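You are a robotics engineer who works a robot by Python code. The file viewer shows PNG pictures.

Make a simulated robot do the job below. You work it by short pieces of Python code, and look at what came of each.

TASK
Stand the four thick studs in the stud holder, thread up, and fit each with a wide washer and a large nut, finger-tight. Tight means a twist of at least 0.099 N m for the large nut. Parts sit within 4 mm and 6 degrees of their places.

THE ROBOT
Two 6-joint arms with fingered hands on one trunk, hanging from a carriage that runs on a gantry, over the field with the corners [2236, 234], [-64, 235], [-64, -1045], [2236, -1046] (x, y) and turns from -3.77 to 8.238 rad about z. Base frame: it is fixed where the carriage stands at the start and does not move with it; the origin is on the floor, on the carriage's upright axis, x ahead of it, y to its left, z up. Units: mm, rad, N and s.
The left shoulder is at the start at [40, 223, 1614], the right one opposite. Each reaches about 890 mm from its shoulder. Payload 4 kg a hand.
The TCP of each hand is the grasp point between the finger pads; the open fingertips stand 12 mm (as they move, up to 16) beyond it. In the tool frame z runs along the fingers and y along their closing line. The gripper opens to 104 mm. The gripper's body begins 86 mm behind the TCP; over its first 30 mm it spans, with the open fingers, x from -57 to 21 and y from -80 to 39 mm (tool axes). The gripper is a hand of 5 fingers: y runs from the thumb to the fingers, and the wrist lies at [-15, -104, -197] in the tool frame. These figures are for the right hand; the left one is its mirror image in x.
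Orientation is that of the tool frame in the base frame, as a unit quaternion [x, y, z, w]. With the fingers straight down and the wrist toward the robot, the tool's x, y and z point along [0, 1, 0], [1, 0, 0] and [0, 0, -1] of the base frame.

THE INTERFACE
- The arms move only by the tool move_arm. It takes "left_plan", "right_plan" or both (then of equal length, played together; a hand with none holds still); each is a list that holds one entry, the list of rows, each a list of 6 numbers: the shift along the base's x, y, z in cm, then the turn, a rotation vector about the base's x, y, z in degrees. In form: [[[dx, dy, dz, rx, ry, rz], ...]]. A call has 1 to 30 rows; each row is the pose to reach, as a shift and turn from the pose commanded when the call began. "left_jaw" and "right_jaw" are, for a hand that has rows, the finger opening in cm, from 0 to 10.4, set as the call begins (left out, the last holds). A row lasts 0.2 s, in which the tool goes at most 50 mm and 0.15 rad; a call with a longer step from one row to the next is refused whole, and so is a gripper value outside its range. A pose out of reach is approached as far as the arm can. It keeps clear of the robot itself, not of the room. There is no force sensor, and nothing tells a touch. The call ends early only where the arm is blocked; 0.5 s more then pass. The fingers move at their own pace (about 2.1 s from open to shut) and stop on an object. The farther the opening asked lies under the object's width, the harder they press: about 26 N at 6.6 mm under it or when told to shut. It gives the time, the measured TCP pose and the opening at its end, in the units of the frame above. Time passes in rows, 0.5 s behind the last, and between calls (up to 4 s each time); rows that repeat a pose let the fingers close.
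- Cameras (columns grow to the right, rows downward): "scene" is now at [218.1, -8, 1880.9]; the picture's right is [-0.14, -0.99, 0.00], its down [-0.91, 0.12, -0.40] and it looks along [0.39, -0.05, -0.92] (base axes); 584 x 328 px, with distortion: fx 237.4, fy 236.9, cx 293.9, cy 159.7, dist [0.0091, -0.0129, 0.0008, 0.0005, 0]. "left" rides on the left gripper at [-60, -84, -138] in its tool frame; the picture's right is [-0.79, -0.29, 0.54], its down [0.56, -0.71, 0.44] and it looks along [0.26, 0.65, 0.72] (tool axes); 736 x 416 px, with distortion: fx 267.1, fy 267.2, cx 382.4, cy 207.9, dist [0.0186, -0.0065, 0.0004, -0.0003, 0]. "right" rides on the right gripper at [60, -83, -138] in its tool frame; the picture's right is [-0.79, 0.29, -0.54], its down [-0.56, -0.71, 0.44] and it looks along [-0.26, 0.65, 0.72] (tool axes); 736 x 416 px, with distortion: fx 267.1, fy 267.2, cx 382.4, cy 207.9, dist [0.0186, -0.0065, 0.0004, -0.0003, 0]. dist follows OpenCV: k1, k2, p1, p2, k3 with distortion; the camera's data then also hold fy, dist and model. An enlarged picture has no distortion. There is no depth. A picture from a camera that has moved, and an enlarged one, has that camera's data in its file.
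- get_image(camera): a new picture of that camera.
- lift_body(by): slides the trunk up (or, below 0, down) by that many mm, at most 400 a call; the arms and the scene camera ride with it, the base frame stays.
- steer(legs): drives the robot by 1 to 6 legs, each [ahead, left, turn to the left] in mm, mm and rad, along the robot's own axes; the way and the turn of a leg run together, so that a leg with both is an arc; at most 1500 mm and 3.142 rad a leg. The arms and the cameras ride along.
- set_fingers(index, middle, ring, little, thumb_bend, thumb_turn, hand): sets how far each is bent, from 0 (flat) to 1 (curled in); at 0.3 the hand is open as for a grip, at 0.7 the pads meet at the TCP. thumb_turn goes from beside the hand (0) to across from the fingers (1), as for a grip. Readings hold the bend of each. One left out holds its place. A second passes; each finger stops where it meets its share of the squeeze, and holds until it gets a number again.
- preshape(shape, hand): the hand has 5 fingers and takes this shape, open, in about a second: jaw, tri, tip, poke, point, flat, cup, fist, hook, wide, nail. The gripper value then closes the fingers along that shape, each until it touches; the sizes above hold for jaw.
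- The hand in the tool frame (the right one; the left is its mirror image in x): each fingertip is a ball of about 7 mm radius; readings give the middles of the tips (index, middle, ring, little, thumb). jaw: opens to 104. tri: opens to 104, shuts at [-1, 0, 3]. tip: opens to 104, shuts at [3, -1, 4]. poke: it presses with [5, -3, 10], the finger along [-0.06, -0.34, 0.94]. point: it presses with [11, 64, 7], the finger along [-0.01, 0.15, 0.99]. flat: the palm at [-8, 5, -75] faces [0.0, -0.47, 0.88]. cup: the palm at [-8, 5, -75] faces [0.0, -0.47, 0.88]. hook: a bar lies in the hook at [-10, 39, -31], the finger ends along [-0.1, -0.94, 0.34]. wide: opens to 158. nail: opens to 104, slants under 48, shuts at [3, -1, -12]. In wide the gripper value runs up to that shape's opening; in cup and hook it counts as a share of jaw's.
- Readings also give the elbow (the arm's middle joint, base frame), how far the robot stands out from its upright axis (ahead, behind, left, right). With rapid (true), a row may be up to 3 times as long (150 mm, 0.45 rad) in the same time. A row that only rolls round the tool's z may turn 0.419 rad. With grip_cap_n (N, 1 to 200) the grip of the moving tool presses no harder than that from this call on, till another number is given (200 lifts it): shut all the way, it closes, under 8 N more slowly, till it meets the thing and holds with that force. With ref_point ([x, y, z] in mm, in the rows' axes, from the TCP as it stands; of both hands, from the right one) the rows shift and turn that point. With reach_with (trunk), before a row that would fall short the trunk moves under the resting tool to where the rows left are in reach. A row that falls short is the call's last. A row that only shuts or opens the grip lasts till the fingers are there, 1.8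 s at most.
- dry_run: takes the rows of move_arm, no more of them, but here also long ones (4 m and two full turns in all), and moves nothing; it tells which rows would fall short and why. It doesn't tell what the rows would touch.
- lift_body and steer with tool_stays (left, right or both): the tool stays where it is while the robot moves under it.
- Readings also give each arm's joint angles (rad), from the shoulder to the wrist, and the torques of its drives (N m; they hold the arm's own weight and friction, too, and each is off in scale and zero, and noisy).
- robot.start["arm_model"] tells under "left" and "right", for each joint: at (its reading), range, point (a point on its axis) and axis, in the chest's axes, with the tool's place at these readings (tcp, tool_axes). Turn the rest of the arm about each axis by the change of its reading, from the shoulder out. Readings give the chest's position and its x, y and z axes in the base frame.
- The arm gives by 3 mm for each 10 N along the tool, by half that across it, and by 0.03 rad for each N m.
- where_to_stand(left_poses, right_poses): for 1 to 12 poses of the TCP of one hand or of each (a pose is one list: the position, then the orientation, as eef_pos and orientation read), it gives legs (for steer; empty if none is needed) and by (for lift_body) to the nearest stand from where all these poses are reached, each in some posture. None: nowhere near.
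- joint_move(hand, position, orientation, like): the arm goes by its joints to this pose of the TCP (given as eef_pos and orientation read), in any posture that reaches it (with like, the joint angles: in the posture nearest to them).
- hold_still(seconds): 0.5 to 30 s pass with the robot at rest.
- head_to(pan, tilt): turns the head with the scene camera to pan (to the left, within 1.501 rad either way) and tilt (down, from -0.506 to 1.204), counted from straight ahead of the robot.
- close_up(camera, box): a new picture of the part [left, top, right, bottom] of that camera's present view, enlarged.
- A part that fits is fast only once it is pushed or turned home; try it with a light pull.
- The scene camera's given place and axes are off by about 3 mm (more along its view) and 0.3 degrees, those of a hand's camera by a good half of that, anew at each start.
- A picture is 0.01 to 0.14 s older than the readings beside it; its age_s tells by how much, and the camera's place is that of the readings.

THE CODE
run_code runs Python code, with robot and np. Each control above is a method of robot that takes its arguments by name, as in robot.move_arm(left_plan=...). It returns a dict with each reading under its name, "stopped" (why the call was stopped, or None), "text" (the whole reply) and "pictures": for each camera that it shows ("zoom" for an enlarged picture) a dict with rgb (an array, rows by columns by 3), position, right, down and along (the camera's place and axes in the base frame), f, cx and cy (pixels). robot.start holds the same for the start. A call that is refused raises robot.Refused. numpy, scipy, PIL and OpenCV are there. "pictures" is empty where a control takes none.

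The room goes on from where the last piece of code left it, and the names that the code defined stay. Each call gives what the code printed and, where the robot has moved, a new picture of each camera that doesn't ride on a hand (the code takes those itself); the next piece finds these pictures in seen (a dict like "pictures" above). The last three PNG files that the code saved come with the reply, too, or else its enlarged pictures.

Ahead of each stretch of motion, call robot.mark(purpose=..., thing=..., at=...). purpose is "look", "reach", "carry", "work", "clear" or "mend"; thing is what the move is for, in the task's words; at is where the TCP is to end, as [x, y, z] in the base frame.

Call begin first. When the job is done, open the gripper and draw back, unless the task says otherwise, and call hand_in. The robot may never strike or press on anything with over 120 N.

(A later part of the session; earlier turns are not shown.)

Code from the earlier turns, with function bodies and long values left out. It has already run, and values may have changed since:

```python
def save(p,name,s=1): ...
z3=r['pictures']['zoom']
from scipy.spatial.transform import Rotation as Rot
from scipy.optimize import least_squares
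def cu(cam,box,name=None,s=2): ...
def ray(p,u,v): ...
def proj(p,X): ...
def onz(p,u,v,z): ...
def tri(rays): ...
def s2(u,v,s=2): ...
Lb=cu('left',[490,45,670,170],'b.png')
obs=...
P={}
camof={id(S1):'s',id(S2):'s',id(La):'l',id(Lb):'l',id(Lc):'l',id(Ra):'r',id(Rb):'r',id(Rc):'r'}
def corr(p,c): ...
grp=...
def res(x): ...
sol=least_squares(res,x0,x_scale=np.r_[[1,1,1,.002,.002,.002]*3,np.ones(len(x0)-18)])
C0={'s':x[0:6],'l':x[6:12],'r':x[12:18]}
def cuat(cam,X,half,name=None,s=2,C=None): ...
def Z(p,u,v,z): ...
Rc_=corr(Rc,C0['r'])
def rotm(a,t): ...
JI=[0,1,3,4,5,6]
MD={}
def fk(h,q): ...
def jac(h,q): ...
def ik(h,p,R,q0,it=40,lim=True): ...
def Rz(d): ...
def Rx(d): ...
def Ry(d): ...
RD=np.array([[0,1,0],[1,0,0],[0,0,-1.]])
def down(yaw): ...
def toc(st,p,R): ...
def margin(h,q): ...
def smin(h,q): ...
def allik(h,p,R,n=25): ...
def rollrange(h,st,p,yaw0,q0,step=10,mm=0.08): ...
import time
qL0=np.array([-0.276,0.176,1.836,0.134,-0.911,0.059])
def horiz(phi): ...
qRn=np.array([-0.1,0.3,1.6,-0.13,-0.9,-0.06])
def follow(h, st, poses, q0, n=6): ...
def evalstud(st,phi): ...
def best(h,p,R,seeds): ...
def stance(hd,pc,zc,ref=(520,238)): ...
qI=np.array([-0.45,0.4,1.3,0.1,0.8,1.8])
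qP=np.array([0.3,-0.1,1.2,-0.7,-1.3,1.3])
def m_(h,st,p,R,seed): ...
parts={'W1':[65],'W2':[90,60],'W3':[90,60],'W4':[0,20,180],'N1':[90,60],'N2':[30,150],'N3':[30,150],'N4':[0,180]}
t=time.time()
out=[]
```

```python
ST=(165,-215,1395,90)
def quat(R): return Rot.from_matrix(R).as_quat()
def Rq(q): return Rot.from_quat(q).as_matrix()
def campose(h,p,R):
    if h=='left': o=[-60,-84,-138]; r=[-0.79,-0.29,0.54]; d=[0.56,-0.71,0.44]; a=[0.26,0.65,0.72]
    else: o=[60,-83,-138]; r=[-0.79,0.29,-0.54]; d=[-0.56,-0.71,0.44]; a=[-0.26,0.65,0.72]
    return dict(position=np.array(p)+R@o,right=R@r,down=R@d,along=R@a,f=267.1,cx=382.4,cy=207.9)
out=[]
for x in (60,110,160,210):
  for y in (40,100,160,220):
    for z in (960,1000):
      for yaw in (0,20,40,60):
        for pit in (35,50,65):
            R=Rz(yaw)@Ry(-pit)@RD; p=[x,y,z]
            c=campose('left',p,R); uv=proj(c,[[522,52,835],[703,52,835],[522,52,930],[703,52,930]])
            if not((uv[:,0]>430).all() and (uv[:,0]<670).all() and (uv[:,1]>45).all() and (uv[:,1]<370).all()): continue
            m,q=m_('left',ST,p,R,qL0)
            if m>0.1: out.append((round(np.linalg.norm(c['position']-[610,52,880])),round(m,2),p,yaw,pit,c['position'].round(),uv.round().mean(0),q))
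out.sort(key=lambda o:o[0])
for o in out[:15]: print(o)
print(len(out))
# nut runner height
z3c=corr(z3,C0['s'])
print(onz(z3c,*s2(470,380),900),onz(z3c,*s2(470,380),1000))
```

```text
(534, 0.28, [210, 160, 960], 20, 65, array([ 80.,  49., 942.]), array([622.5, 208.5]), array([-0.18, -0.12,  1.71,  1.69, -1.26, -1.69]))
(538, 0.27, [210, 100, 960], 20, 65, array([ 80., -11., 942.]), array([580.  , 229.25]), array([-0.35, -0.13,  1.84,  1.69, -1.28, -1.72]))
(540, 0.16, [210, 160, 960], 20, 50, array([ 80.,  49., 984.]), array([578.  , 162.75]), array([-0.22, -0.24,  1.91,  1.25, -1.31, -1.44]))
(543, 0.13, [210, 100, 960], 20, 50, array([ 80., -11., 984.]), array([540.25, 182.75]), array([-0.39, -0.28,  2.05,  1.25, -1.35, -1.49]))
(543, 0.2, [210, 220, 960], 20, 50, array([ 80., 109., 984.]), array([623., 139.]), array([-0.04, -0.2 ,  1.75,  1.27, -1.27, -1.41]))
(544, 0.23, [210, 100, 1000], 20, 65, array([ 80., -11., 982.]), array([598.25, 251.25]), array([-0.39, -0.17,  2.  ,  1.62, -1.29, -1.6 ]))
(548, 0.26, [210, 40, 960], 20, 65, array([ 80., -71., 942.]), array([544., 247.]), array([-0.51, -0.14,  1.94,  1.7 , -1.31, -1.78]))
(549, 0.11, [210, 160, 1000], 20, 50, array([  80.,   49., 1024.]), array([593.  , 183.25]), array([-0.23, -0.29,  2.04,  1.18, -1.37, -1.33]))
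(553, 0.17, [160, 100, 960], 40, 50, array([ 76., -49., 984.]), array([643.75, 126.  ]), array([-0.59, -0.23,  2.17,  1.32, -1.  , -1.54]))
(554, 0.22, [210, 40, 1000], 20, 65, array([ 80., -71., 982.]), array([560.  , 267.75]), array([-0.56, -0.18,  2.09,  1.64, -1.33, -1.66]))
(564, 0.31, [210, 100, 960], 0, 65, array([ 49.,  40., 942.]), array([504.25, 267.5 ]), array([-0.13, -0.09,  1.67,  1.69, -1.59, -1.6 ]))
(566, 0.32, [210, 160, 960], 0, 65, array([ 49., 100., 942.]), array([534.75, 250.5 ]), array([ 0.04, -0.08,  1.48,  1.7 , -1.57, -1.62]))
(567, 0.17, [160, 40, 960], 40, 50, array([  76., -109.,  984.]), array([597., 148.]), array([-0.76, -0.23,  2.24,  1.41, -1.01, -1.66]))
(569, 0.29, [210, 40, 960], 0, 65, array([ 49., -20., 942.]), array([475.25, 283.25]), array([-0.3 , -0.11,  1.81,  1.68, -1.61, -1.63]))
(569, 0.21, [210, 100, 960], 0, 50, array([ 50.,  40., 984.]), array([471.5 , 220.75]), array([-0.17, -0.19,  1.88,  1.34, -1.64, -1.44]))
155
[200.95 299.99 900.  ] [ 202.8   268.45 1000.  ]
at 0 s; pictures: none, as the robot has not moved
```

```python
def jpath(h,st,qa,qb,pts_tool=None,n=10):
    for s in np.linspace(0,1,n+1):
        p,R,pts,_=fk(h,qa+(qb-qa)*s); M=Rz(st[3]); p=M@p+st[:3]; R=M@R
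        print(round(s,1),p.round(),'wrist',(M@pts[4]+st[:3]).round(),'elbow',(M@pts[2]+st[:3]).round(),[(p+R@np.array(t)).round() for t in (pts_tool or [])])
for sx,hx in((573,703),(468,522)):
    ma,qa=m_('right',ST,[sx,235,915],down(0),qP); mb,qb=m_('right',ST,[hx,52,985],horiz(0),qI); print(ma,qa,mb,qb)
    jpath('right',ST,qa,qb,[[-61,0,0],[-58,0,-90]])
ma,qa=m_('right',ST,[573,243,915],down(0),qP)
print('first'); jpath('right',(0,0,1614,0),MD['right']['at'],qa,[[60,-83,-138]])
```

```text
0.3291165200565489 [ 0.18  0.08  1.53 -0.57 -1.68  1.49] 0.25077202457838743 [-0.9   0.75  1.94  1.72  1.07  0.71]
0.0 [573. 235. 915.] wrist [ 469.  220. 1112.] elbow [ 415.  -85. 1063.] [array([573., 174., 915.]), array([ 573.,  177., 1005.])]
0.1 [566. 247. 874.] wrist [ 498.  187. 1078.] elbow [ 438. -121. 1057.] [array([580., 188., 865.]), array([592., 181., 954.])]
0.2 [550. 252. 850.] wrist [ 524.  152. 1049.] elbow [ 461. -158. 1058.] [array([572., 199., 831.]), array([599., 182., 915.])]
0.3 [532. 250. 846.] wrist [ 546.  115. 1023.] elbow [ 483. -193. 1063.] [array([558., 205., 814.]), array([598., 179., 891.])]
0.4 [519. 242. 858.] wrist [ 565.   78. 1003.] elbow [ 505. -227. 1074.] [array([544., 206., 815.]), array([594., 169., 880.])]
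0.5 [517. 228. 883.] wrist [580.  40. 986.] elbow [ 526. -258. 1090.] [array([537., 201., 832.]), array([595., 154., 882.])]
0.6 [531. 208. 914.] wrist [591.   2. 974.] elbow [ 547. -286. 1109.] [array([544., 191., 857.]), array([603., 133., 892.])]
0.7 [560. 183. 944.] wrist [598. -36. 967.] elbow [ 567. -310. 1132.] [array([567., 174., 884.]), array([621., 105., 904.])]
0.8 [602. 150. 967.] wrist [602. -73. 963.] elbow [ 587. -330. 1158.] [array([605., 147., 906.]), array([646.,  68., 915.])]
0.9 [652. 107. 981.] wrist [ 602. -110.  964.] elbow [ 605. -344. 1186.] [array([652., 108., 920.]), array([675.,  21., 922.])]
1.0 [703.  52. 985.] wrist [ 599. -145.  970.] elbow [ 622. -354. 1215.] [array([703.,  52., 924.]), array([703., -38., 927.])]
0.21084595646377313 [ 0.18 -0.19  1.51 -0.84 -1.67  1.51] 0.2978170273011339 [-0.85  0.03  2.12  1.23  0.72  0.47]
0.0 [468. 235. 915.] wrist [ 364.  220. 1112.] elbow [ 323.  -86. 1068.] [array([468., 174., 915.]), array([ 468.,  177., 1005.])]
0.1 [445. 243. 873.] wrist [ 382.  188. 1080.] elbow [ 330. -120. 1059.] [array([458., 184., 866.]), array([473., 179., 954.])]
0.2 [417. 246. 849.] wrist [ 397.  153. 1051.] elbow [ 338. -155. 1054.] [array([438., 192., 831.]), array([467., 178., 915.])]
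0.3 [390. 244. 843.] wrist [ 409.  117. 1026.] elbow [ 346. -190. 1052.] [array([415., 197., 812.]), array([456., 174., 889.])]
0.4 [370. 238. 853.] wrist [ 419.   80. 1004.] elbow [ 353. -226. 1055.] [array([394., 200., 812.]), array([446., 166., 877.])]
0.5 [363. 226. 876.] wrist [425.  41. 986.] elbow [ 361. -261. 1061.] [array([383., 198., 826.]), array([441., 152., 878.])]
0.6 [372. 208. 906.] wrist [429.   3. 973.] elbow [ 369. -295. 1071.] [array([386., 189., 849.]), array([444., 132., 887.])]
0.7 [395. 183. 936.] wrist [430. -36. 965.] elbow [ 377. -327. 1085.] [array([404., 173., 877.]), array([456., 103., 900.])]
0.8 [432. 150. 962.] wrist [428. -74. 961.] elbow [ 384. -359. 1102.] [array([437., 146., 901.]), array([477.,  66., 913.])]
0.9 [476. 107. 979.] wrist [ 424. -110.  963.] elbow [ 392. -388. 1123.] [array([478., 106., 918.]), array([500.,  19., 922.])]
1.0 [522.  52. 985.] wrist [ 418. -145.  970.] elbow [ 400. -414. 1146.] [array([522.,  52., 924.]), array([522., -38., 927.])]
first
0.0 [619. -72. 981.] wrist [ 514.  -86. 1179.] elbow [ 271. -182. 1360.] [array([ 536.,  -11., 1119.])]
0.1 [ 668.  -98. 1008.] wrist [ 508. -108. 1164.] elbow [ 260. -189. 1350.] [array([ 554.,  -34., 1119.])]
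0.2 [ 696. -104. 1043.] wrist [ 504. -136. 1154.] elbow [ 248. -196. 1340.] [array([ 556.,  -56., 1131.])]
0.3 [ 697.  -95. 1071.] wrist [ 502. -169. 1151.] elbow [ 236. -202. 1330.] [array([ 543.,  -80., 1145.])]
0.4 [ 675.  -87. 1079.] wrist [ 500. -203. 1156.] elbow [ 223. -209. 1321.] [array([ 525., -109., 1160.])]
0.5 [ 639.  -95. 1070.] wrist [ 498. -237. 1170.] elbow [ 210. -216. 1313.] [array([ 511., -140., 1176.])]
0.6 [ 599. -127. 1053.] wrist [ 493. -266. 1194.] elbow [ 196. -223. 1306.] [array([ 507., -169., 1192.])]
0.7 [ 561. -183. 1042.] wrist [ 486. -289. 1224.] elbow [ 182. -229. 1299.] [array([ 512., -196., 1206.])]
0.8 [ 528. -254. 1047.] wrist [ 476. -303. 1259.] elbow [ 168. -236. 1293.] [array([ 522., -228., 1217.])]
0.9 [ 496. -334. 1077.] wrist [ 461. -308. 1296.] elbow [ 153. -243. 1288.] [array([ 528., -272., 1234.])]
1.0 [ 458. -408. 1134.] wrist [ 443. -304. 1331.] elbow [ 138. -250. 1284.] [array([ 518., -325., 1272.])]
at 0 s; pictures: none, as the robot has not moved
```

```python
for st in((165,-215,1395,90),(200,-260,1370,90)):
  for phi in (-30,0,20,40,60):
    for hx in (522,703):
        print(st,phi,hx,[[q.round(2).tolist() for q in allik('right',*toc(st,[hx,52,z],horiz(phi)),n=14)] for z in (866,940)])
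```

```text
(165, -215, 1395, 90) -30 522 [[[-0.45, -0.18, 1.53, 1.2, 1.23, 0.52]], [[-0.59, -0.23, 1.88, 1.23, 1.12, 0.32]]]
(165, -215, 1395, 90) -30 703 [[[-0.4, 0.28, 1.03, -1.67, -1.2, -2.13], [-0.44, 0.29, 1.48, 1.64, 1.2, 0.57]], [[-0.56, 0.34, 1.4, -1.51, -1.22, -2.37], [-0.59, 0.41, 1.83, 1.83, 1.3, 0.37]]]
(165, -215, 1395, 90) 0 522 [[[-0.62, -0.02, 1.56, 0.89, 0.87, 0.88], [-0.59, 0.16, 1.21, -2.26, -1.04, -1.94]], [[-0.77, 0.0, 1.93, 1.08, 0.75, 0.63], [-0.74, 0.19, 1.55, -2.12, -0.95, -2.13]]]
(165, -215, 1395, 90) 0 703 [[[-0.52, 0.5, 0.96, -2.13, -1.01, -1.64], [-0.56, 0.4, 1.38, 1.19, 0.89, 1.06]], [[-0.78, 0.59, 1.76, 1.54, 0.95, 0.8]]]
(165, -215, 1395, 90) 20 522 [[[-0.64, 0.11, 1.45, 0.52, 0.8, 1.29], [-0.62, 0.35, 1.21, -2.54, -0.95, -1.63]], [[-0.82, 0.18, 1.85, 0.76, 0.64, 1.05], [-0.79, 0.43, 1.54, -2.32, -0.86, -1.82]]]
(165, -215, 1395, 90) 20 703 [[[-0.51, 0.45, 1.08, 0.62, 0.93, 1.61]], [[-0.79, 0.64, 1.56, 1.04, 0.84, 1.3], [-0.75, 0.78, 1.18, -2.22, -0.98, -1.44]]]
(165, -215, 1395, 90) 40 522 [[[-0.59, 0.26, 1.25, 0.11, 0.91, 1.71]], [[-0.8, 0.35, 1.66, 0.3, 0.71, 1.58], [-0.78, 0.65, 1.48, -2.61, -0.86, -1.46]]]
(165, -215, 1395, 90) 40 703 [[[-0.24, 0.5, 0.47, 0.07, 1.34, 2.04]], [[-0.66, 0.67, 1.19, 0.42, 1.0, 1.88]]]
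(165, -215, 1395, 90) 60 522 [[], [[-0.7, 0.5, 1.42, -0.07, 0.94, 1.99]]]
(165, -215, 1395, 90) 60 703 [[], [[-0.34, 0.69, 0.63, -0.11, 1.45, 2.23]]]
(200, -260, 1370, 90) -30 522 [[[-0.39, -0.27, 1.57, 1.14, 1.2, 0.42], [-0.36, -0.15, 1.16, -1.99, -1.34, -2.36]], [[-0.48, -0.2, 1.51, -1.98, -1.24, -2.57], [-0.51, -0.36, 1.9, 1.14, 1.06, 0.22]]]
(200, -260, 1370, 90) -30 703 [[[-0.39, 0.22, 1.59, 1.64, 1.2, 0.4], [-0.36, 0.22, 1.15, -1.67, -1.2, -2.3]], [[-0.48, 0.27, 1.49, -1.53, -1.21, -2.54], [-0.51, 0.33, 1.92, 1.81, 1.29, 0.19]]]
(200, -260, 1370, 90) 0 522 [[[-0.58, -0.11, 1.67, 0.91, 0.77, 0.72], [-0.55, 0.08, 1.32, -2.26, -0.96, -2.09]], [[-0.71, -0.11, 2.02, 1.12, 0.64, 0.45], [-0.68, 0.09, 1.64, -2.12, -0.86, -2.29]]]
(200, -260, 1370, 90) 0 703 [[[-0.56, 0.38, 1.57, 1.33, 0.83, 0.81], [-0.52, 0.46, 1.14, -2.04, -0.93, -1.85]], [[-0.69, 0.57, 1.47, -1.77, -0.92, -2.08], [-0.73, 0.58, 1.9, 1.67, 0.93, 0.57]]]
(200, -260, 1370, 90) 20 522 [[[-0.62, 0.04, 1.6, 0.55, 0.65, 1.15]], [[-0.74, 0.36, 1.66, -2.28, -0.72, -1.98], [-0.76, 0.1, 1.98, 0.87, 0.48, 0.83]]]
(200, -260, 1370, 90) 20 703 [[[-0.55, 0.45, 1.36, 0.78, 0.76, 1.39], [-0.52, 0.63, 1.04, -2.43, -0.92, -1.42]], [[-0.79, 0.68, 1.76, 1.26, 0.75, 1.04]]]
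(200, -260, 1370, 90) 40 522 [[[-0.58, 0.48, 1.34, -2.85, -0.8, -1.37], [-0.58, 0.2, 1.42, 0.09, 0.73, 1.67]], [[-0.74, 0.62, 1.62, -2.57, -0.69, -1.56], [-0.75, 0.28, 1.8, 0.28, 0.52, 1.53]]]
(200, -260, 1370, 90) 40 703 [[[-0.42, 0.52, 0.96, 0.18, 1.01, 1.95]], [[-0.71, 0.7, 1.45, 0.55, 0.81, 1.73]]]
(200, -260, 1370, 90) 60 522 [[[-0.48, 0.35, 1.19, -0.27, 0.98, 2.04]], [[-0.66, 0.46, 1.57, -0.14, 0.76, 2.04]]]
(200, -260, 1370, 90) 60 703 [[[-0.02, 0.75, 0.35, 2.86, -1.51, -0.77]], [[-0.47, 0.72, 1.01, -0.02, 1.17, 2.21]]]
at 0 s; pictures: none, as the robot has not moved
```

```python
HS=[((8,18,3),8),((-10,18,3),8),((0,-18,3),8),((8,32,-30),11),((-10,32,-30),11),((8,32,-65),13),((-48,28,-60),12),((-48,25,-30),12),((-30,28,-35),12),((0,-35,-35),14),((0,-50,-75),20),
    ((-40,20,-100),18),((5,20,-100),18),((-40,-60,-100),18),((5,-62,-100),18),((-40,-20,-100),18),((60,-83,-138),24),((-15,-70,-150),45),((-15,-104,-197),60)]
BOX={'table':([-600,-58,700],[2400,540,798.5]),'holder':([497,31.5,790],[728,71.7,834.5]),'rack':([445,180,790],[590,285,826]),'switch':([290,300,790],[373,400,880]),'button':([302,320,790],[358,376,924]),'runner':([120,265,790],[270,520,1000]),'sign':([880,335,790],[1200,540,1065]),'wall':([-600,538,0],[2400,700,2500])}
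def clear(p,R,extra=(),boxes=None,skip=(),h='right'):
    best=(1e9,None)
    for c,r in list(HS)+list(extra):
        c=np.array(c,float)
        if h=='left': c=c*[-1,1,1]
        w=p+R@c
        for k,(a,b) in (boxes or BOX).items():
            if k in skip: continue
            d=np.linalg.norm(np.maximum(0,np.maximum(np.array(a)-w,w-np.array(b))))-r
            if d<best[0]: best=(round(float(d),1),k,tuple(c))
    return best
def withstuds(xs):
    b=dict(BOX)
    for x in xs: b['stud%d'%x]=([x-5,46.7,830],[x+5,56.7,906])
    return b
STUD=[((-56,0,0),5),((-30,0,0),5),((34,0,0),5)]
def jposes(h,st,qa,qb,n=12):
    M=Rz(st[3]); o=[]
    for s in np.linspace(0,1,n+1):
        p,R,_,_=fk(h,qa+(qb-qa)*s); o.append((M@p+st[:3],M@R))
    return o
qI=np.array([-0.7,0.3,1.7,1.1,0.85,0.85])
for sx,hx,placed in((573,703,[]),(538,643,[703]),(468,522,[703,643,582])):
    _,qb=m_('right',ST,[hx,52,925],horiz(0),qI); res=[]
    for ang in (0,15,30,45):
        for z in (930,970,1010):
            for y in (200,140):
              for fx in (0,0.5):
                p=np.array([sx+(hx-sx)*fx,y,z]); m,qa=m_('right',ST,p,Rx(ang)@RD,qP)
                if m<0.1: continue
                ps=jposes('right',ST,qa,qb)
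                c=min(clear(a,b,STUD,withstuds(placed)) for a,b in ps)
                ln=sum(np.linalg.norm(a[0]-b[0]) for a,b in zip(ps[:-1],ps[1:]))+np.linalg.norm(p-[sx,243,822])
                res.append((c[0],c[1],ang,p.tolist(),round(ln),round(m,2),qa.round(2).tolist(),round(min(a[2] for a,b in ps))))
    res=[r for r in res if r[0]>20]; res.sort(key=lambda r:r[4]); print(sx,hx,qb)
    for r in res[:6]: print('  ',r)
```

```text
573 703 [-0.74  0.54  1.69  1.47  0.92  0.84]
   (20.8, 'rack', 45, [638.0, 200.0, 930.0], 481, 0.68, [-0.37, 0.37, 1.8, -0.59, -0.94, 2.32], 881)
   (26.5, 'holder', 45, [573, 140, 930], 495, 0.56, [-0.53, 0.17, 1.95, -0.78, -0.92, 2.31], 881)
   (29.5, 'holder', 30, [573, 140, 930], 527, 0.49, [-0.41, 0.14, 2.02, -0.59, -1.23, 1.93], 879)
   (29.5, 'holder', 30, [638.0, 140.0, 930.0], 531, 0.53, [-0.46, 0.43, 1.99, -0.4, -1.22, 2.09], 876)
   (29.5, 'holder', 45, [573, 200, 970], 532, 0.54, [-0.34, 0.15, 1.98, -0.67, -1.06, 2.11], 909)
   (29.5, 'holder', 45, [638.0, 200.0, 970.0], 534, 0.58, [-0.38, 0.42, 1.94, -0.51, -1.05, 2.27], 905)
538 643 [-0.75  0.39  1.79  1.39  0.89  0.73]
   (23.9, 'stud703', 45, [538, 140, 930], 478, 0.43, [-0.52, 0.03, 1.96, -0.87, -0.89, 2.24], 890)
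   (23.9, 'stud703', 45, [590.5, 140.0, 930.0], 489, 0.57, [-0.54, 0.24, 1.94, -0.74, -0.93, 2.35], 885)
   (23.9, 'stud703', 30, [538, 140, 930], 512, 0.39, [-0.39, -0.01, 2.02, -0.71, -1.2, 1.86], 888)
   (23.9, 'stud703', 45, [538, 200, 970], 515, 0.41, [-0.33, 0.0, 1.98, -0.78, -1.03, 2.04], 920)
   (23.9, 'stud703', 30, [590.5, 140.0, 930.0], 524, 0.5, [-0.42, 0.22, 2.02, -0.54, -1.23, 1.97], 884)
   (23.9, 'stud703', 45, [590.5, 200.0, 970.0], 525, 0.54, [-0.35, 0.22, 1.97, -0.63, -1.06, 2.15], 916)
468 522 [-0.74 -0.01  1.86  1.04  0.77  0.68]
   (23.9, 'stud582', 45, [468, 200, 930], 421, 0.17, [-0.34, -0.23, 1.83, -1.05, -0.87, 2.14], 894)
   (23.9, 'stud582', 45, [468, 140, 930], 425, 0.15, [-0.52, -0.25, 1.94, -1.1, -0.8, 2.19], 899)
   (23.9, 'stud582', 45, [495.0, 200.0, 930.0], 430, 0.27, [-0.33, -0.14, 1.84, -0.96, -0.9, 2.14], 894)
   (23.9, 'stud582', 45, [495.0, 140.0, 930.0], 434, 0.25, [-0.51, -0.15, 1.95, -1.0, -0.84, 2.2], 897)
   (23.9, 'stud582', 30, [468, 200, 930], 452, 0.14, [-0.21, -0.26, 1.86, -0.92, -1.16, 1.8], 889)
   (23.9, 'stud582', 30, [495.0, 200.0, 930.0], 462, 0.24, [-0.21, -0.16, 1.87, -0.84, -1.2, 1.8], 889)
at 0 s; pictures: none, as the robot has not moved
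```

```python
from scipy.spatial.transform import Slerp
LAST={'r':robot.start}; CMD={}
LOG=[]
def upd(r):
    LAST['r']=r; LOG.append({k:v for k,v in r.items() if k not in('pictures','text')})
    if r.get('stopped'): print('STOPPED:',r['stopped'])
    return r
def meas(h):
    r=LAST['r']; return np.array(r[h+'_eef_pos'],float),Rq(r[h+'_orientation'])
def sync(h): CMD[h]=meas(h)
def qnow(h): return np.array(LAST['r'][h+'_joint angles'])[JI]
def stnow():
    r=LAST['r']; c=r['chest position']; a=r['chest axes'][0]; return (c[0],c[1],c[2],np.degrees(np.arctan2(a[1],a[0])))
def show(h):
    r=LAST['r']; p,R=meas(h); s=f"t={r['t']} {h} p={p} w={r[h+'_gripper_width']} q={qnow(h)}"
    if h in CMD: s+=f" err={p-CMD[h][0]} rot={np.degrees(Rot.from_matrix(R@CMD[h][1].T).as_rotvec())}"
    print(s)
def interp(pa,Ra,pb,Rb,v=40,w=0.13,n=None):
    pa=np.array(pa,float);pb=np.array(pb,float); rv=Rot.from_matrix(Rb@Ra.T).as_rotvec()
    if n is None: n=max(1,int(np.ceil(max(np.linalg.norm(pb-pa)/v,np.linalg.norm(rv)/w)-1e-6)))
    return [(pa+(pb-pa)*s,Rot.from_rotvec(rv*s).as_matrix()@Ra) for s in np.arange(1,n+1)/n]
def path(h,wps,start=None):
    p,R=start or CMD[h]; out=[]
    for wp in wps:
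        kw=wp[2] if len(wp)>2 else {}
        Rb=R if wp[1] is None else wp[1]
        out+=interp(p,R,wp[0],Rb,**kw); p,R=out[-1]
    return out
def rows(h,poses):
    p0,R0=CMD[h]
    return [[*((p-p0)/10).round(4).tolist(),*np.degrees(Rot.from_matrix(R@R0.T).as_rotvec()).round(4).tolist()] for p,R in poses]
def play(h,poses,jaw=None,dry=False,**kw):
    a={h+'_plan':[rows(h,poses)]}
    if dry: r=robot.dry_run(**a); print(r['text']); return r
    if jaw is not None: a[h+'_jaw']=jaw/10
    r=upd(robot.move_arm(**a,**kw)); CMD[h]=poses[-1]
    if r.get('stopped'): print(r['text'][:600])
    show(h); return r
def go(h,wps,jaw=None,dry=False,**kw): return play(h,path(h,wps),jaw,dry,**kw)
def jm(h,p,R,like):
    l=np.zeros(7); l[JI]=like
    r=upd(robot.joint_move(hand=h,position=[float(v) for v in p],orientation=quat(R).tolist(),like=l.tolist())); CMD[h]=(np.array(p,float),R); show(h); return r
def tonow(stF,p,R):
    pc,Rc=toc(stF,p,R); s=stnow(); M=Rz(s[3]); return M@pc+np.array(s[:3]),M@Rc
sync('left');sync('right')
robot.mark(purpose='reach',thing='thick stud',at=[573,243,905])
r=upd(robot.preshape(shape='tri',hand='right')); print(r['right_fingertips'],r['right_bend'])
_,qa=m_('right',ST,[573,243,905],down(0),qP)
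pR,RR_=tonow(ST,[573,243,905],down(0))
r=jm('right',pR,RR_,qa); print(r['text'])
pL,RL=tonow(ST,[210,60,990],Rz(20)@Ry(-65)@RD)
go('left',[(pL,RL)],dry=True); print(pL,len(path('left',[(pL,RL)])))
```

```text
[[10.6, 58.3, 3.4], [-10.2, 59.4, 4.2], [-25.4, -6.4, -50.0], [-42.0, -10.8, -54.6], [-0.7, -58.5, 1.5]] [0.3, 0.3, 0.92, 0.92, 0.3, 0.98]
t=5.9 right p=[ 457.2 -407.9 1123.2] w=103.8 q=[ 0.2   0.07  1.48 -0.57 -1.64  1.51] err=[-1.5 -1.1 -0.6] rot=[ 0.   -0.23  0.11]
t: 5.9
left_eef_pos: [392.4, 322.0, 1048.6]
left_orientation: [0.707, 0.707, 0.0, 0.001]
left_gripper_width: 103.5
left_shape: jaw
left_bend: [0.3, 0.3, 0.3, 0.3, 0.3, 0.98]
left_fingertips: [[-11.7, 57.4, 2.8], [10.0, 59.3, 4.0], [31.0, 59.0, -0.2], [54.7, 54.6, -18.2], [0.0, -58.5, 2.3]]
left_joint angles: [-0.276, 0.178, 0.0, 1.838, 0.134, -0.911, 0.059]
left_joint torques: [4.35, 2.91, 0.0, 7.1, -0.85, 0.75, 0.01]
left_elbow: [-23.5, 282.6, 1280.2]
right_eef_pos: [457.2, -407.9, 1123.2]
right_orientation: [1.0, 0.001, 0.002, 0.0]
right_gripper_width: 103.8
right_shape: tri
right_bend: [0.3, 0.3, 0.95, 0.96, 0.3, 0.98]
right_fingertips: [[10.6, 58.3, 3.4], [-10.2, 59.4, 4.2], [-26.3, -6.4, -55.2], [-41.4, -10.3, -61.0], [0.2, -60.0, 2.4]]
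right_joint angles: [0.195, 0.075, 0.0, 1.477, -0.574, -1.642, 1.506]
right_joint torques: [8.87, 1.49, 0.14, 6.56, -1.58, 0.16, -0.02]
right_elbow: [134.8, -250.6, 1281.4]
trunk travel left (down, up): [-787.0, 13.0]
robot x, y, heading: [-1.6, -4.5, -0.002]
stands out: [536.0, 94.0, 385.0, 483.0]
chest position: [0.6, 1.2, 1613.4]
chest axes: [[1.0, 0.0, -0.0001], [0.0, 1.0, 0.0], [0.0001, 0.0, 1.0]]
head pan, tilt: [-0.136, 1.162]
every row is in reach
left fingertips at the last pose, as now bent (base frame): [[275.0, -73.0, 1261.0], [295.0, -67.0, 1261.0], [313.0, -57.0, 1263.0], [330.0, -31.0, 1267.0], [268.0, -22.0, 1155.0]]
[ 275.6  -43.8 1208.4] 13
at 6 s; pictures: scene
```

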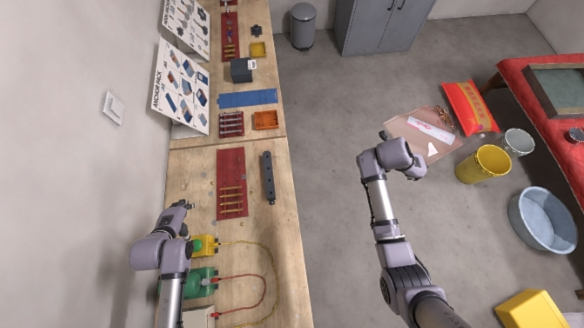

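```python
robot.mark(purpose='look',thing='stud holder',at=[210,60,990])
go('left',[(pL,RL)])
robot.mark(purpose='reach',thing='thick stud',at=[573,243,905])
th=np.pi/2; V=np.array([[np.sin(th),-(1-np.cos(th))],[1-np.cos(th),np.sin(th)]])/th
al=np.linalg.solve(V,[165,-215]); print(al)
r=upd(robot.steer(legs=[[float(al[0]),float(al[1]),th]])); print(r['text'])
```

```text
t=9.0 left p=[ 276.1  -42.3 1210.1] w=103.9 q=[-0.49 -0.17  2.04  1.65 -1.3  -1.66] err=[0.5 1.5 1.7] rot=[ 0.25 -0.06  0.42]
[ -39.27 -298.45]
t: 13.2
left_eef_pos: [204.3, 62.4, 1211.7]
left_orientation: [0.475, 0.699, 0.443, 0.301]
left_gripper_width: 103.9
left_shape: jaw
left_bend: [0.3, 0.3, 0.3, 0.3, 0.3, 0.98]
left_fingertips: [[-11.7, 57.4, 2.8], [10.0, 59.3, 4.0], [31.0, 59.0, -0.2], [54.7, 54.6, -18.2], [0.0, -58.5, 2.3]]
left_joint angles: [-0.492, -0.168, 0.0, 2.037, 1.646, -1.306, -1.66]
left_joint torques: [0.31, -3.58, -0.04, 6.56, 1.28, -0.13, 0.04]
left_elbow: [2.2, -310.4, 1299.2]
right_eef_pos: [562.2, 254.0, 1123.2]
right_orientation: [0.698, 0.716, 0.0, 0.001]
right_gripper_width: 103.8
right_shape: tri
right_bend: [0.3, 0.3, 0.95, 0.96, 0.3, 0.98]
right_fingertips: [[10.6, 58.3, 3.4], [-10.2, 59.4, 4.2], [-26.3, -6.4, -55.2], [-41.4, -10.3, -61.0], [0.2, -60.0, 2.4]]
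right_joint angles: [0.197, 0.073, 0.0, 1.473, -0.578, -1.644, 1.503]
right_joint torques: [8.46, 1.97, 0.2, 6.97, -1.44, 0.1, 0.09]
right_elbow: [412.9, -71.5, 1283.5]
trunk travel left (down, up): [-786.0, 14.0]
robot x, y, heading: [165.1, -212.3, 1.601]
stands out: [537.0, 155.0, 287.0, 483.0]
chest position: [166.2, -213.6, 1612.4]
chest axes: [[-0.0243, 0.9997, 0.0], [-0.9997, -0.0243, 0.0001], [0.0001, 0.0, 1.0]]
head pan, tilt: [-0.136, 1.162]
cut short: leg 1
at 13 s; pictures: scene
```

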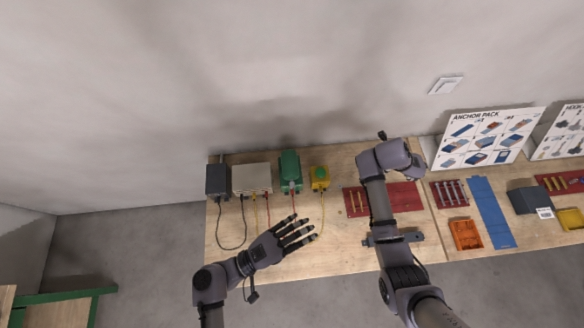

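```python
r=upd(robot.head_to(pan=-0.9,tilt=1.1))
r=upd(robot.lift_body(by=-217)); sync('left');sync('right'); show('left');show('right'); print(stnow())
for h,n in(('left','l.png'),('right','r.png'),('scene','s.png')):
    p=robot.get_image(camera=h)['pictures'][h]; save(p,n,2); print(h,p['position'])
```

```text
t=17.9 left p=[203.7  63.1 994.7] w=103.9 q=[-0.49 -0.17  2.03  1.65 -1.31 -1.66] err=[0. 0. 0.] rot=[0. 0. 0.]
t=17.9 right p=[562.5 254.2 907.7] w=103.8 q=[ 0.2   0.07  1.47 -0.58 -1.64  1.5 ] err=[0. 0. 0.] rot=[0. 0. 0.]
(166.7, -213.7, 1397.2, np.float64(91.37524719635515))
left [ 77.1 -51.7 976.4]
right [ 476.8  312.5 1045.2]
scene [ 211.1  -12.9 1668.8]
at 18 s; pictures: scene, l.png, r.png, s.png
```

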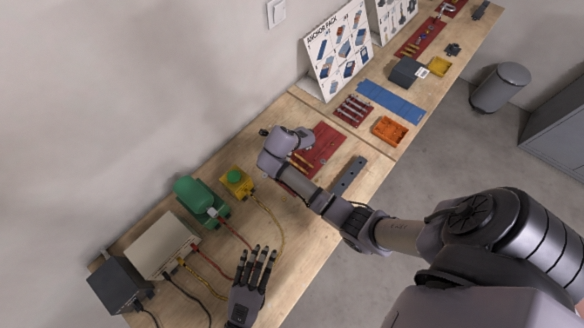

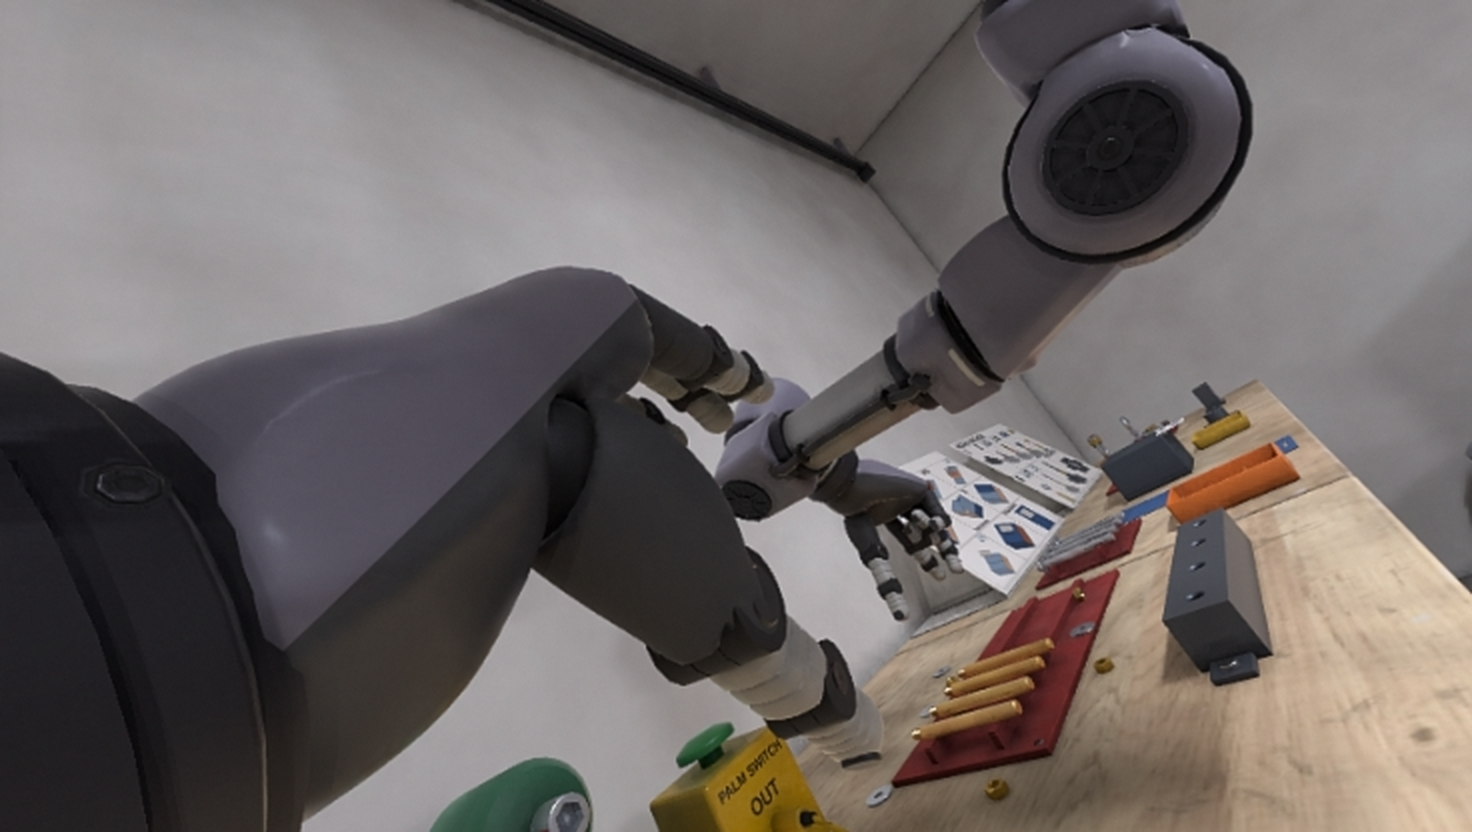

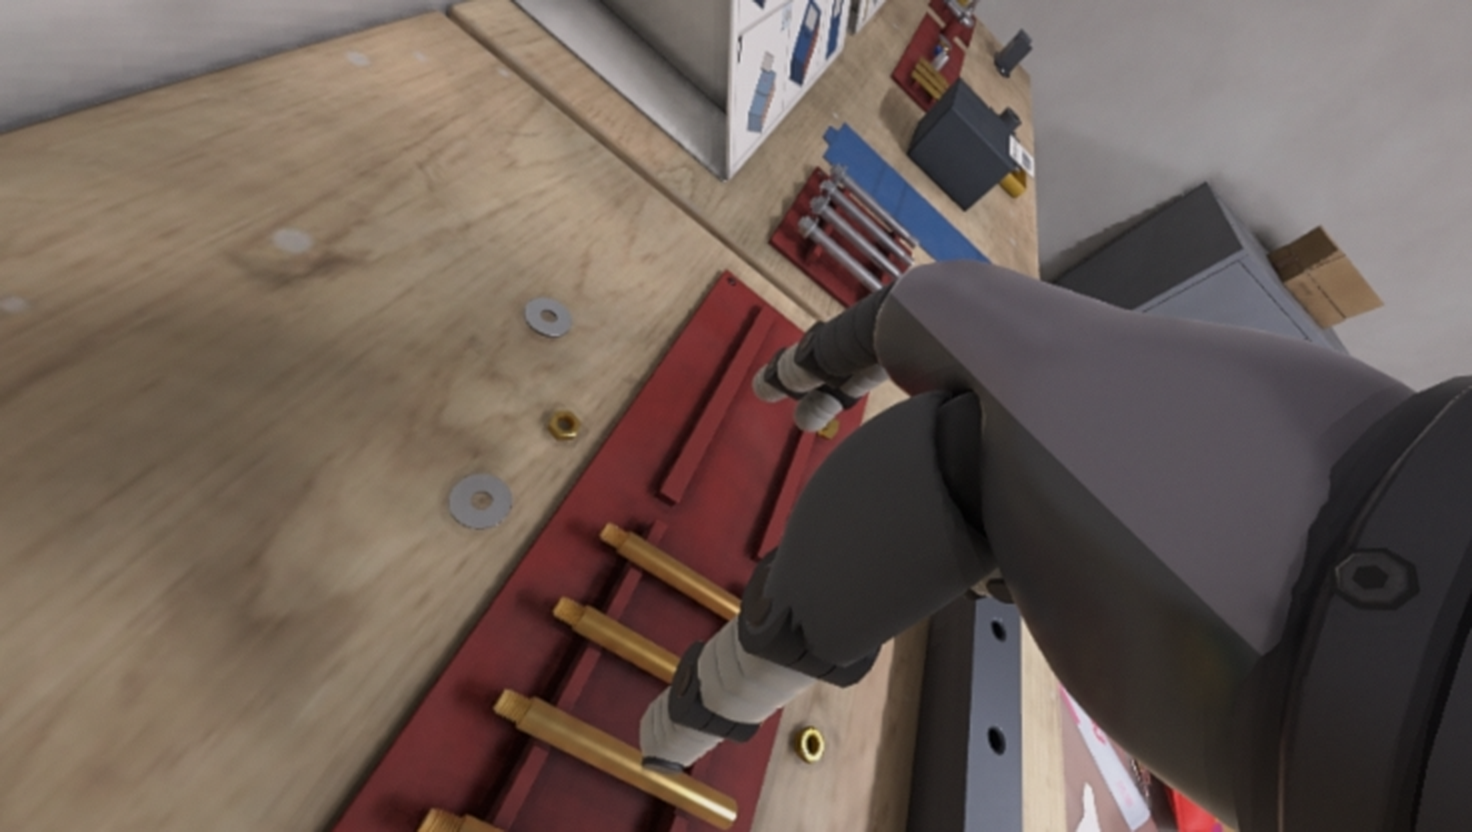

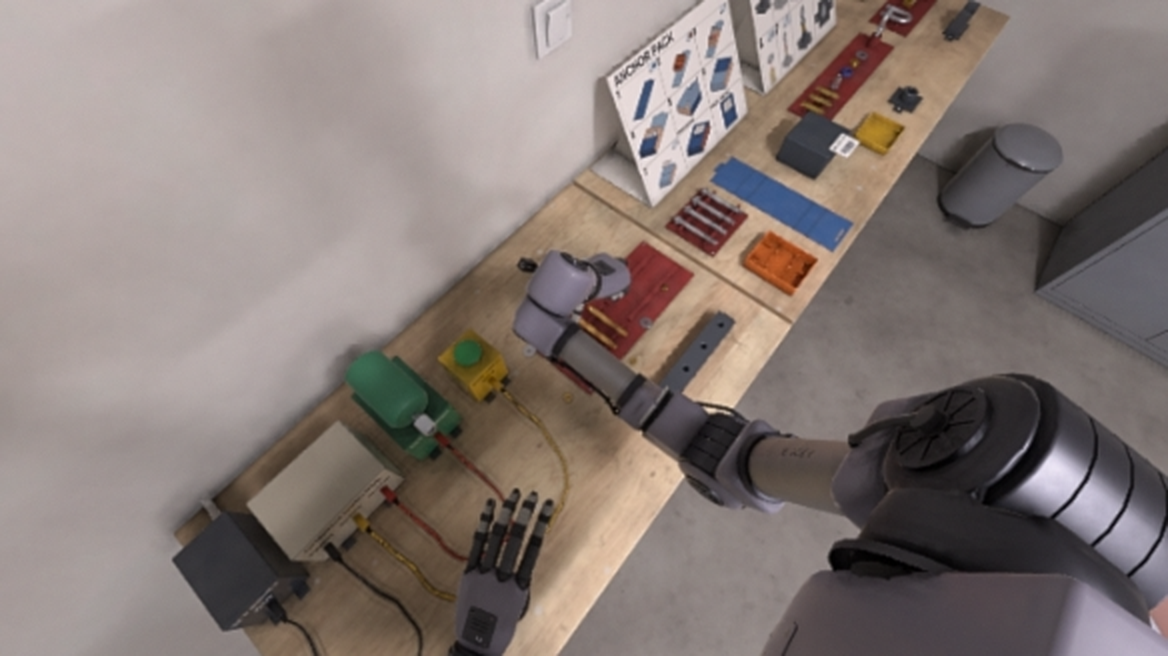

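```python
R2a=cu('right',[210,135,400,300],'a.png'); R2b=cu('right',[200,250,430,416],'b.png'); L2=cu('left',[420,245,660,416],'c.png')
```

```text
at 18 s; pictures: a.png, b.png, c.png
```

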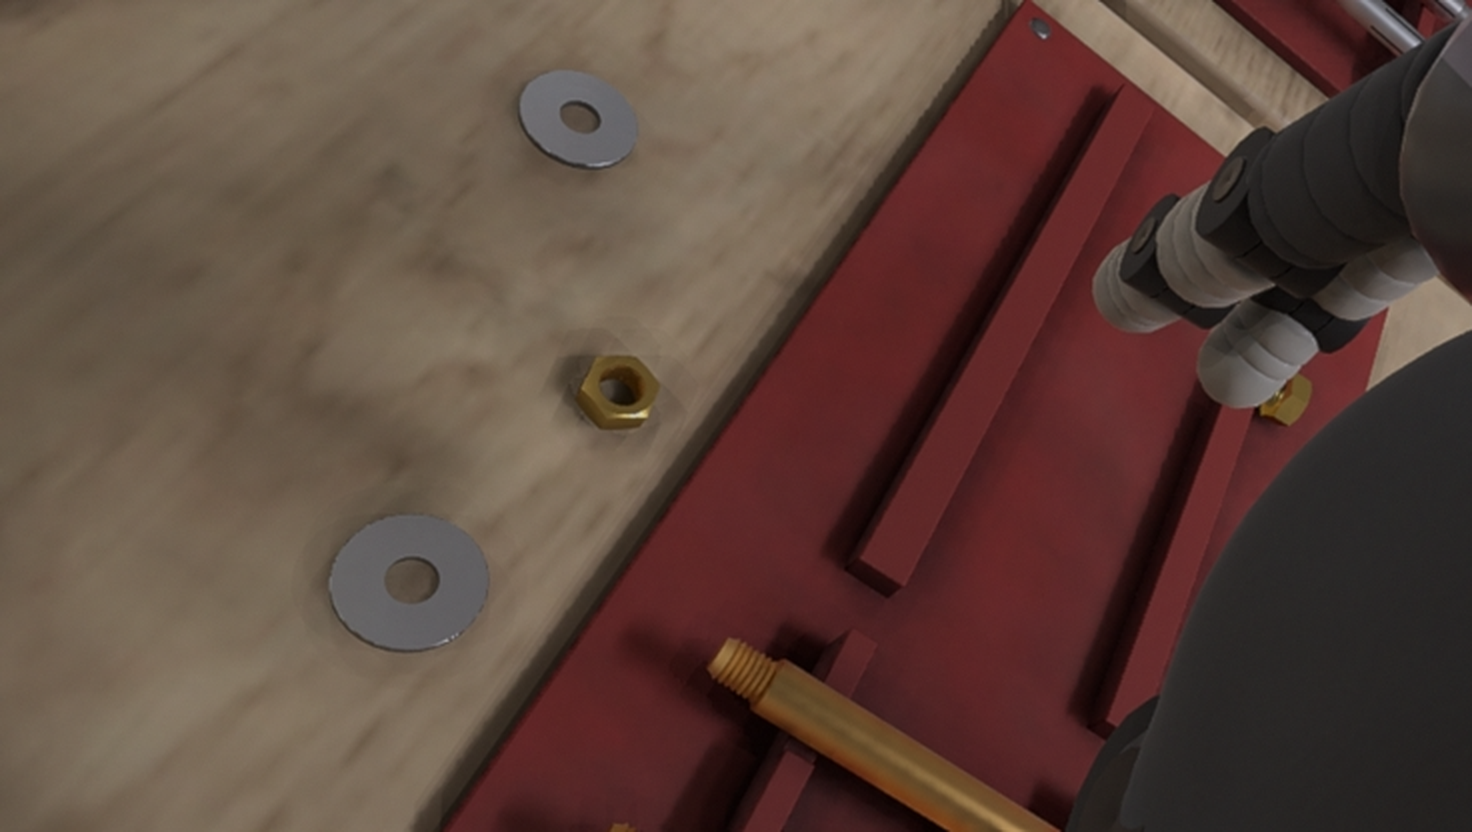

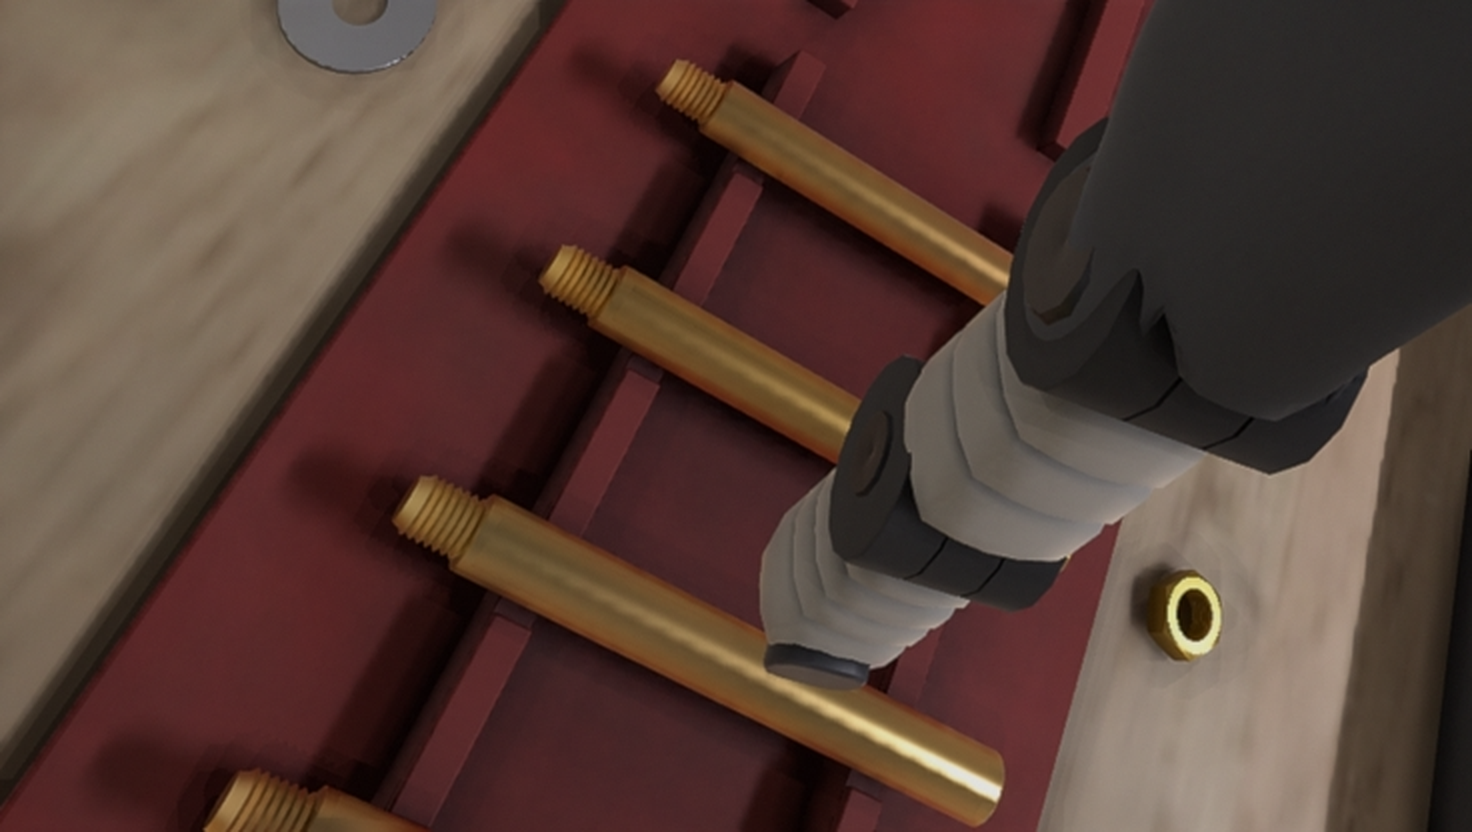

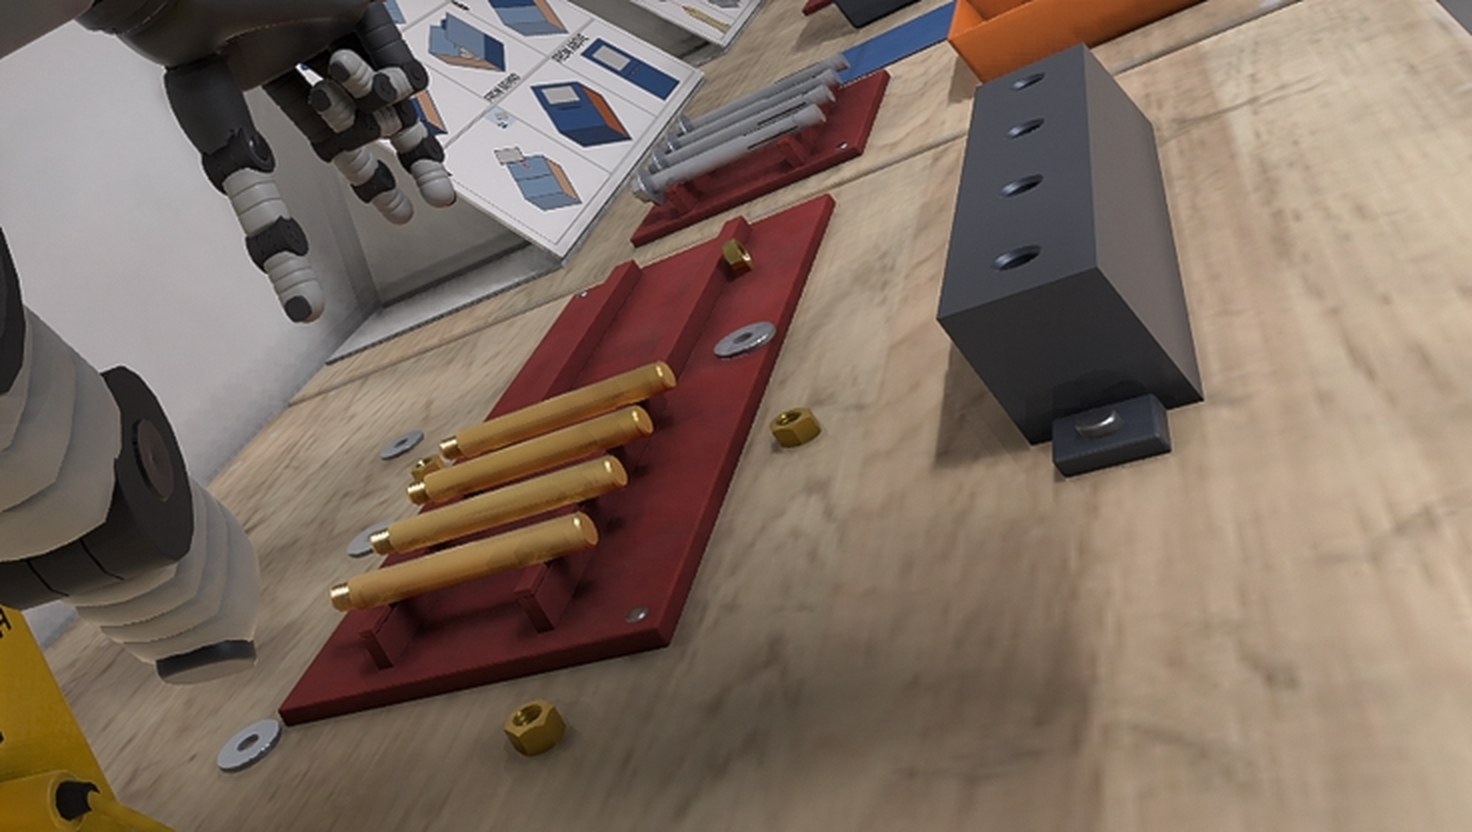

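```python
def add(k,*o): obs.setdefault(k,[]).extend(o)
for k,uv in dict(W3=(579,116),W2=(411,580),N3=(619,386),rivF=(1040,28)).items(): add(k,(R2a,*uv))
for k,uv in dict(S4t=(670,78),S3t=(555,264),S2t=(411,499),S2b=(991,793),N2=(1194,613)).items(): add(k,(R2b,*uv))
for k,uv in dict(H4=(1029,81),H3=(1025,127),H2=(1022,185),H1=(1017,257),cNL=(938,318),cNR=(1098,266),cNLb=(1033,444),cFR=(1084,43),cFL=(976,83),pNL=(279,710),pNR=(661,628),pFR=(829,195),rivN=(637,613),rivF=(583,294),W1=(250,743),W3=(402,444),W4=(744,338),N1=(529,714),N2=(792,417),S1b=(586,529),S2b=(616,470),S3b=(642,419),S4b=(666,374),S1t=(337,597),S2t=(375,543),S3t=(412,493),S4t=(446,448)).items(): add(k,(L2,*uv))
add('cNL',(Lb,995,617)); grp['cNL']=0; P['cNL']=np.array([497.5,71.5,834.5])
camof.update({id(R2a):'r',id(R2b):'r',id(L2):'l'})
view={i:c+'0' for i,c in camof.items()}; view.update({id(R2a):'r1',id(R2b):'r1',id(L2):'l1'})
def cmount(p,c):
    q=dict(p); M=np.array([p['right'],p['down'],p['along']]).T; M2=M@Rot.from_rotvec(c[3:6]).as_matrix()
    q['position']=np.array(p['position'])+M@c[:3]; q['right'],q['down'],q['along']=M2.T
    return q
keys=list(obs); views=sorted(set(view.values())); nv=len(views)
def unpack(x):
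    return {'s':x[0:6],'l':x[6:12],'r':x[12:18]},x[18:27],x[27:30],dict(zip(views,x[30:30+6*nv].reshape(-1,6))),x[30+6*nv:].reshape(-1,2)
def res(x,detail=False):
    C,Zs,od,Vw,XY=unpack(x); out=[]; cache={}
    for i,k in enumerate(keys):
        X=np.array([XY[i,0],XY[i,1],Zs[grp[k]]])
        for p,u,v in obs[k]:
            if id(p) not in cache:
                q=corr(cmount(p,C[camof[id(p)]]),Vw[view[id(p)]])
                if view[id(p)][1]=='0':
                    q=corr(q,np.r_[od[0],od[1],0,0,0,od[2]]); q['position']=Rz(np.degrees(od[2]))@q['position']
                cache[id(p)]=q
            w=0.3 if k[0]=='S' else (0.2 if k=='N4' else 1)
            e=proj(cache[id(p)],X)[0]-s2(u,v); out+=list(w*e/0.5)
            if detail and np.abs(e).max()*w>1: print(k,view[id(p)],e)
    out+=list(C['s'][:3]/3)+list(C['s'][3:]/0.004)
    for c in 'lr': out+=list(C[c][:3]/1.5)+list(C[c][3:]/0.003)
    for v in Vw.values(): out+=list(v[:3]/0.3)+list(v[3:]/0.001)
    out+=[od[0]/3,od[1]/3,od[2]/0.004]
    return np.array(out)
sc=[1,1,1,.002,.002,.002]
x0=np.r_[np.zeros(18),x[18:27],np.zeros(3+6*nv),np.array([P[k][:2] for k in keys]).ravel()]
sol=least_squares(res,x0,x_scale=np.r_[sc*3,np.ones(9),1,1,.002,sc*nv,np.ones(2*len(keys))],loss='soft_l1')
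CM,Zs,od,Vw,XY=unpack(sol.x); res(sol.x,True)
print(sol.cost,len(sol.fun)); print({k:v*[1,1,1,57.3,57.3,57.3] for k,v in CM.items()}); print(Zs,od*[1,1,57.3]); print({k:v*[1,1,1,57.3,57.3,57.3] for k,v in Vw.items()})
for i,k in enumerate(keys):
    P[k]=np.r_[XY[i],Zs[grp[k]]]; print(k,P[k],end='; ')
```

```text
Traceback (most recent call last):
  File "code27", line 35, in <module>
    x0=np.r_[np.zeros(18),x[18:27],np.zeros(3+6*nv),np.array([P[k][:2] for k in keys]).ravel()]
                          ~^^^^^^^
TypeError: 'int' object is not subscriptable
at 18 s; pictures: none, as the robot has not moved
```

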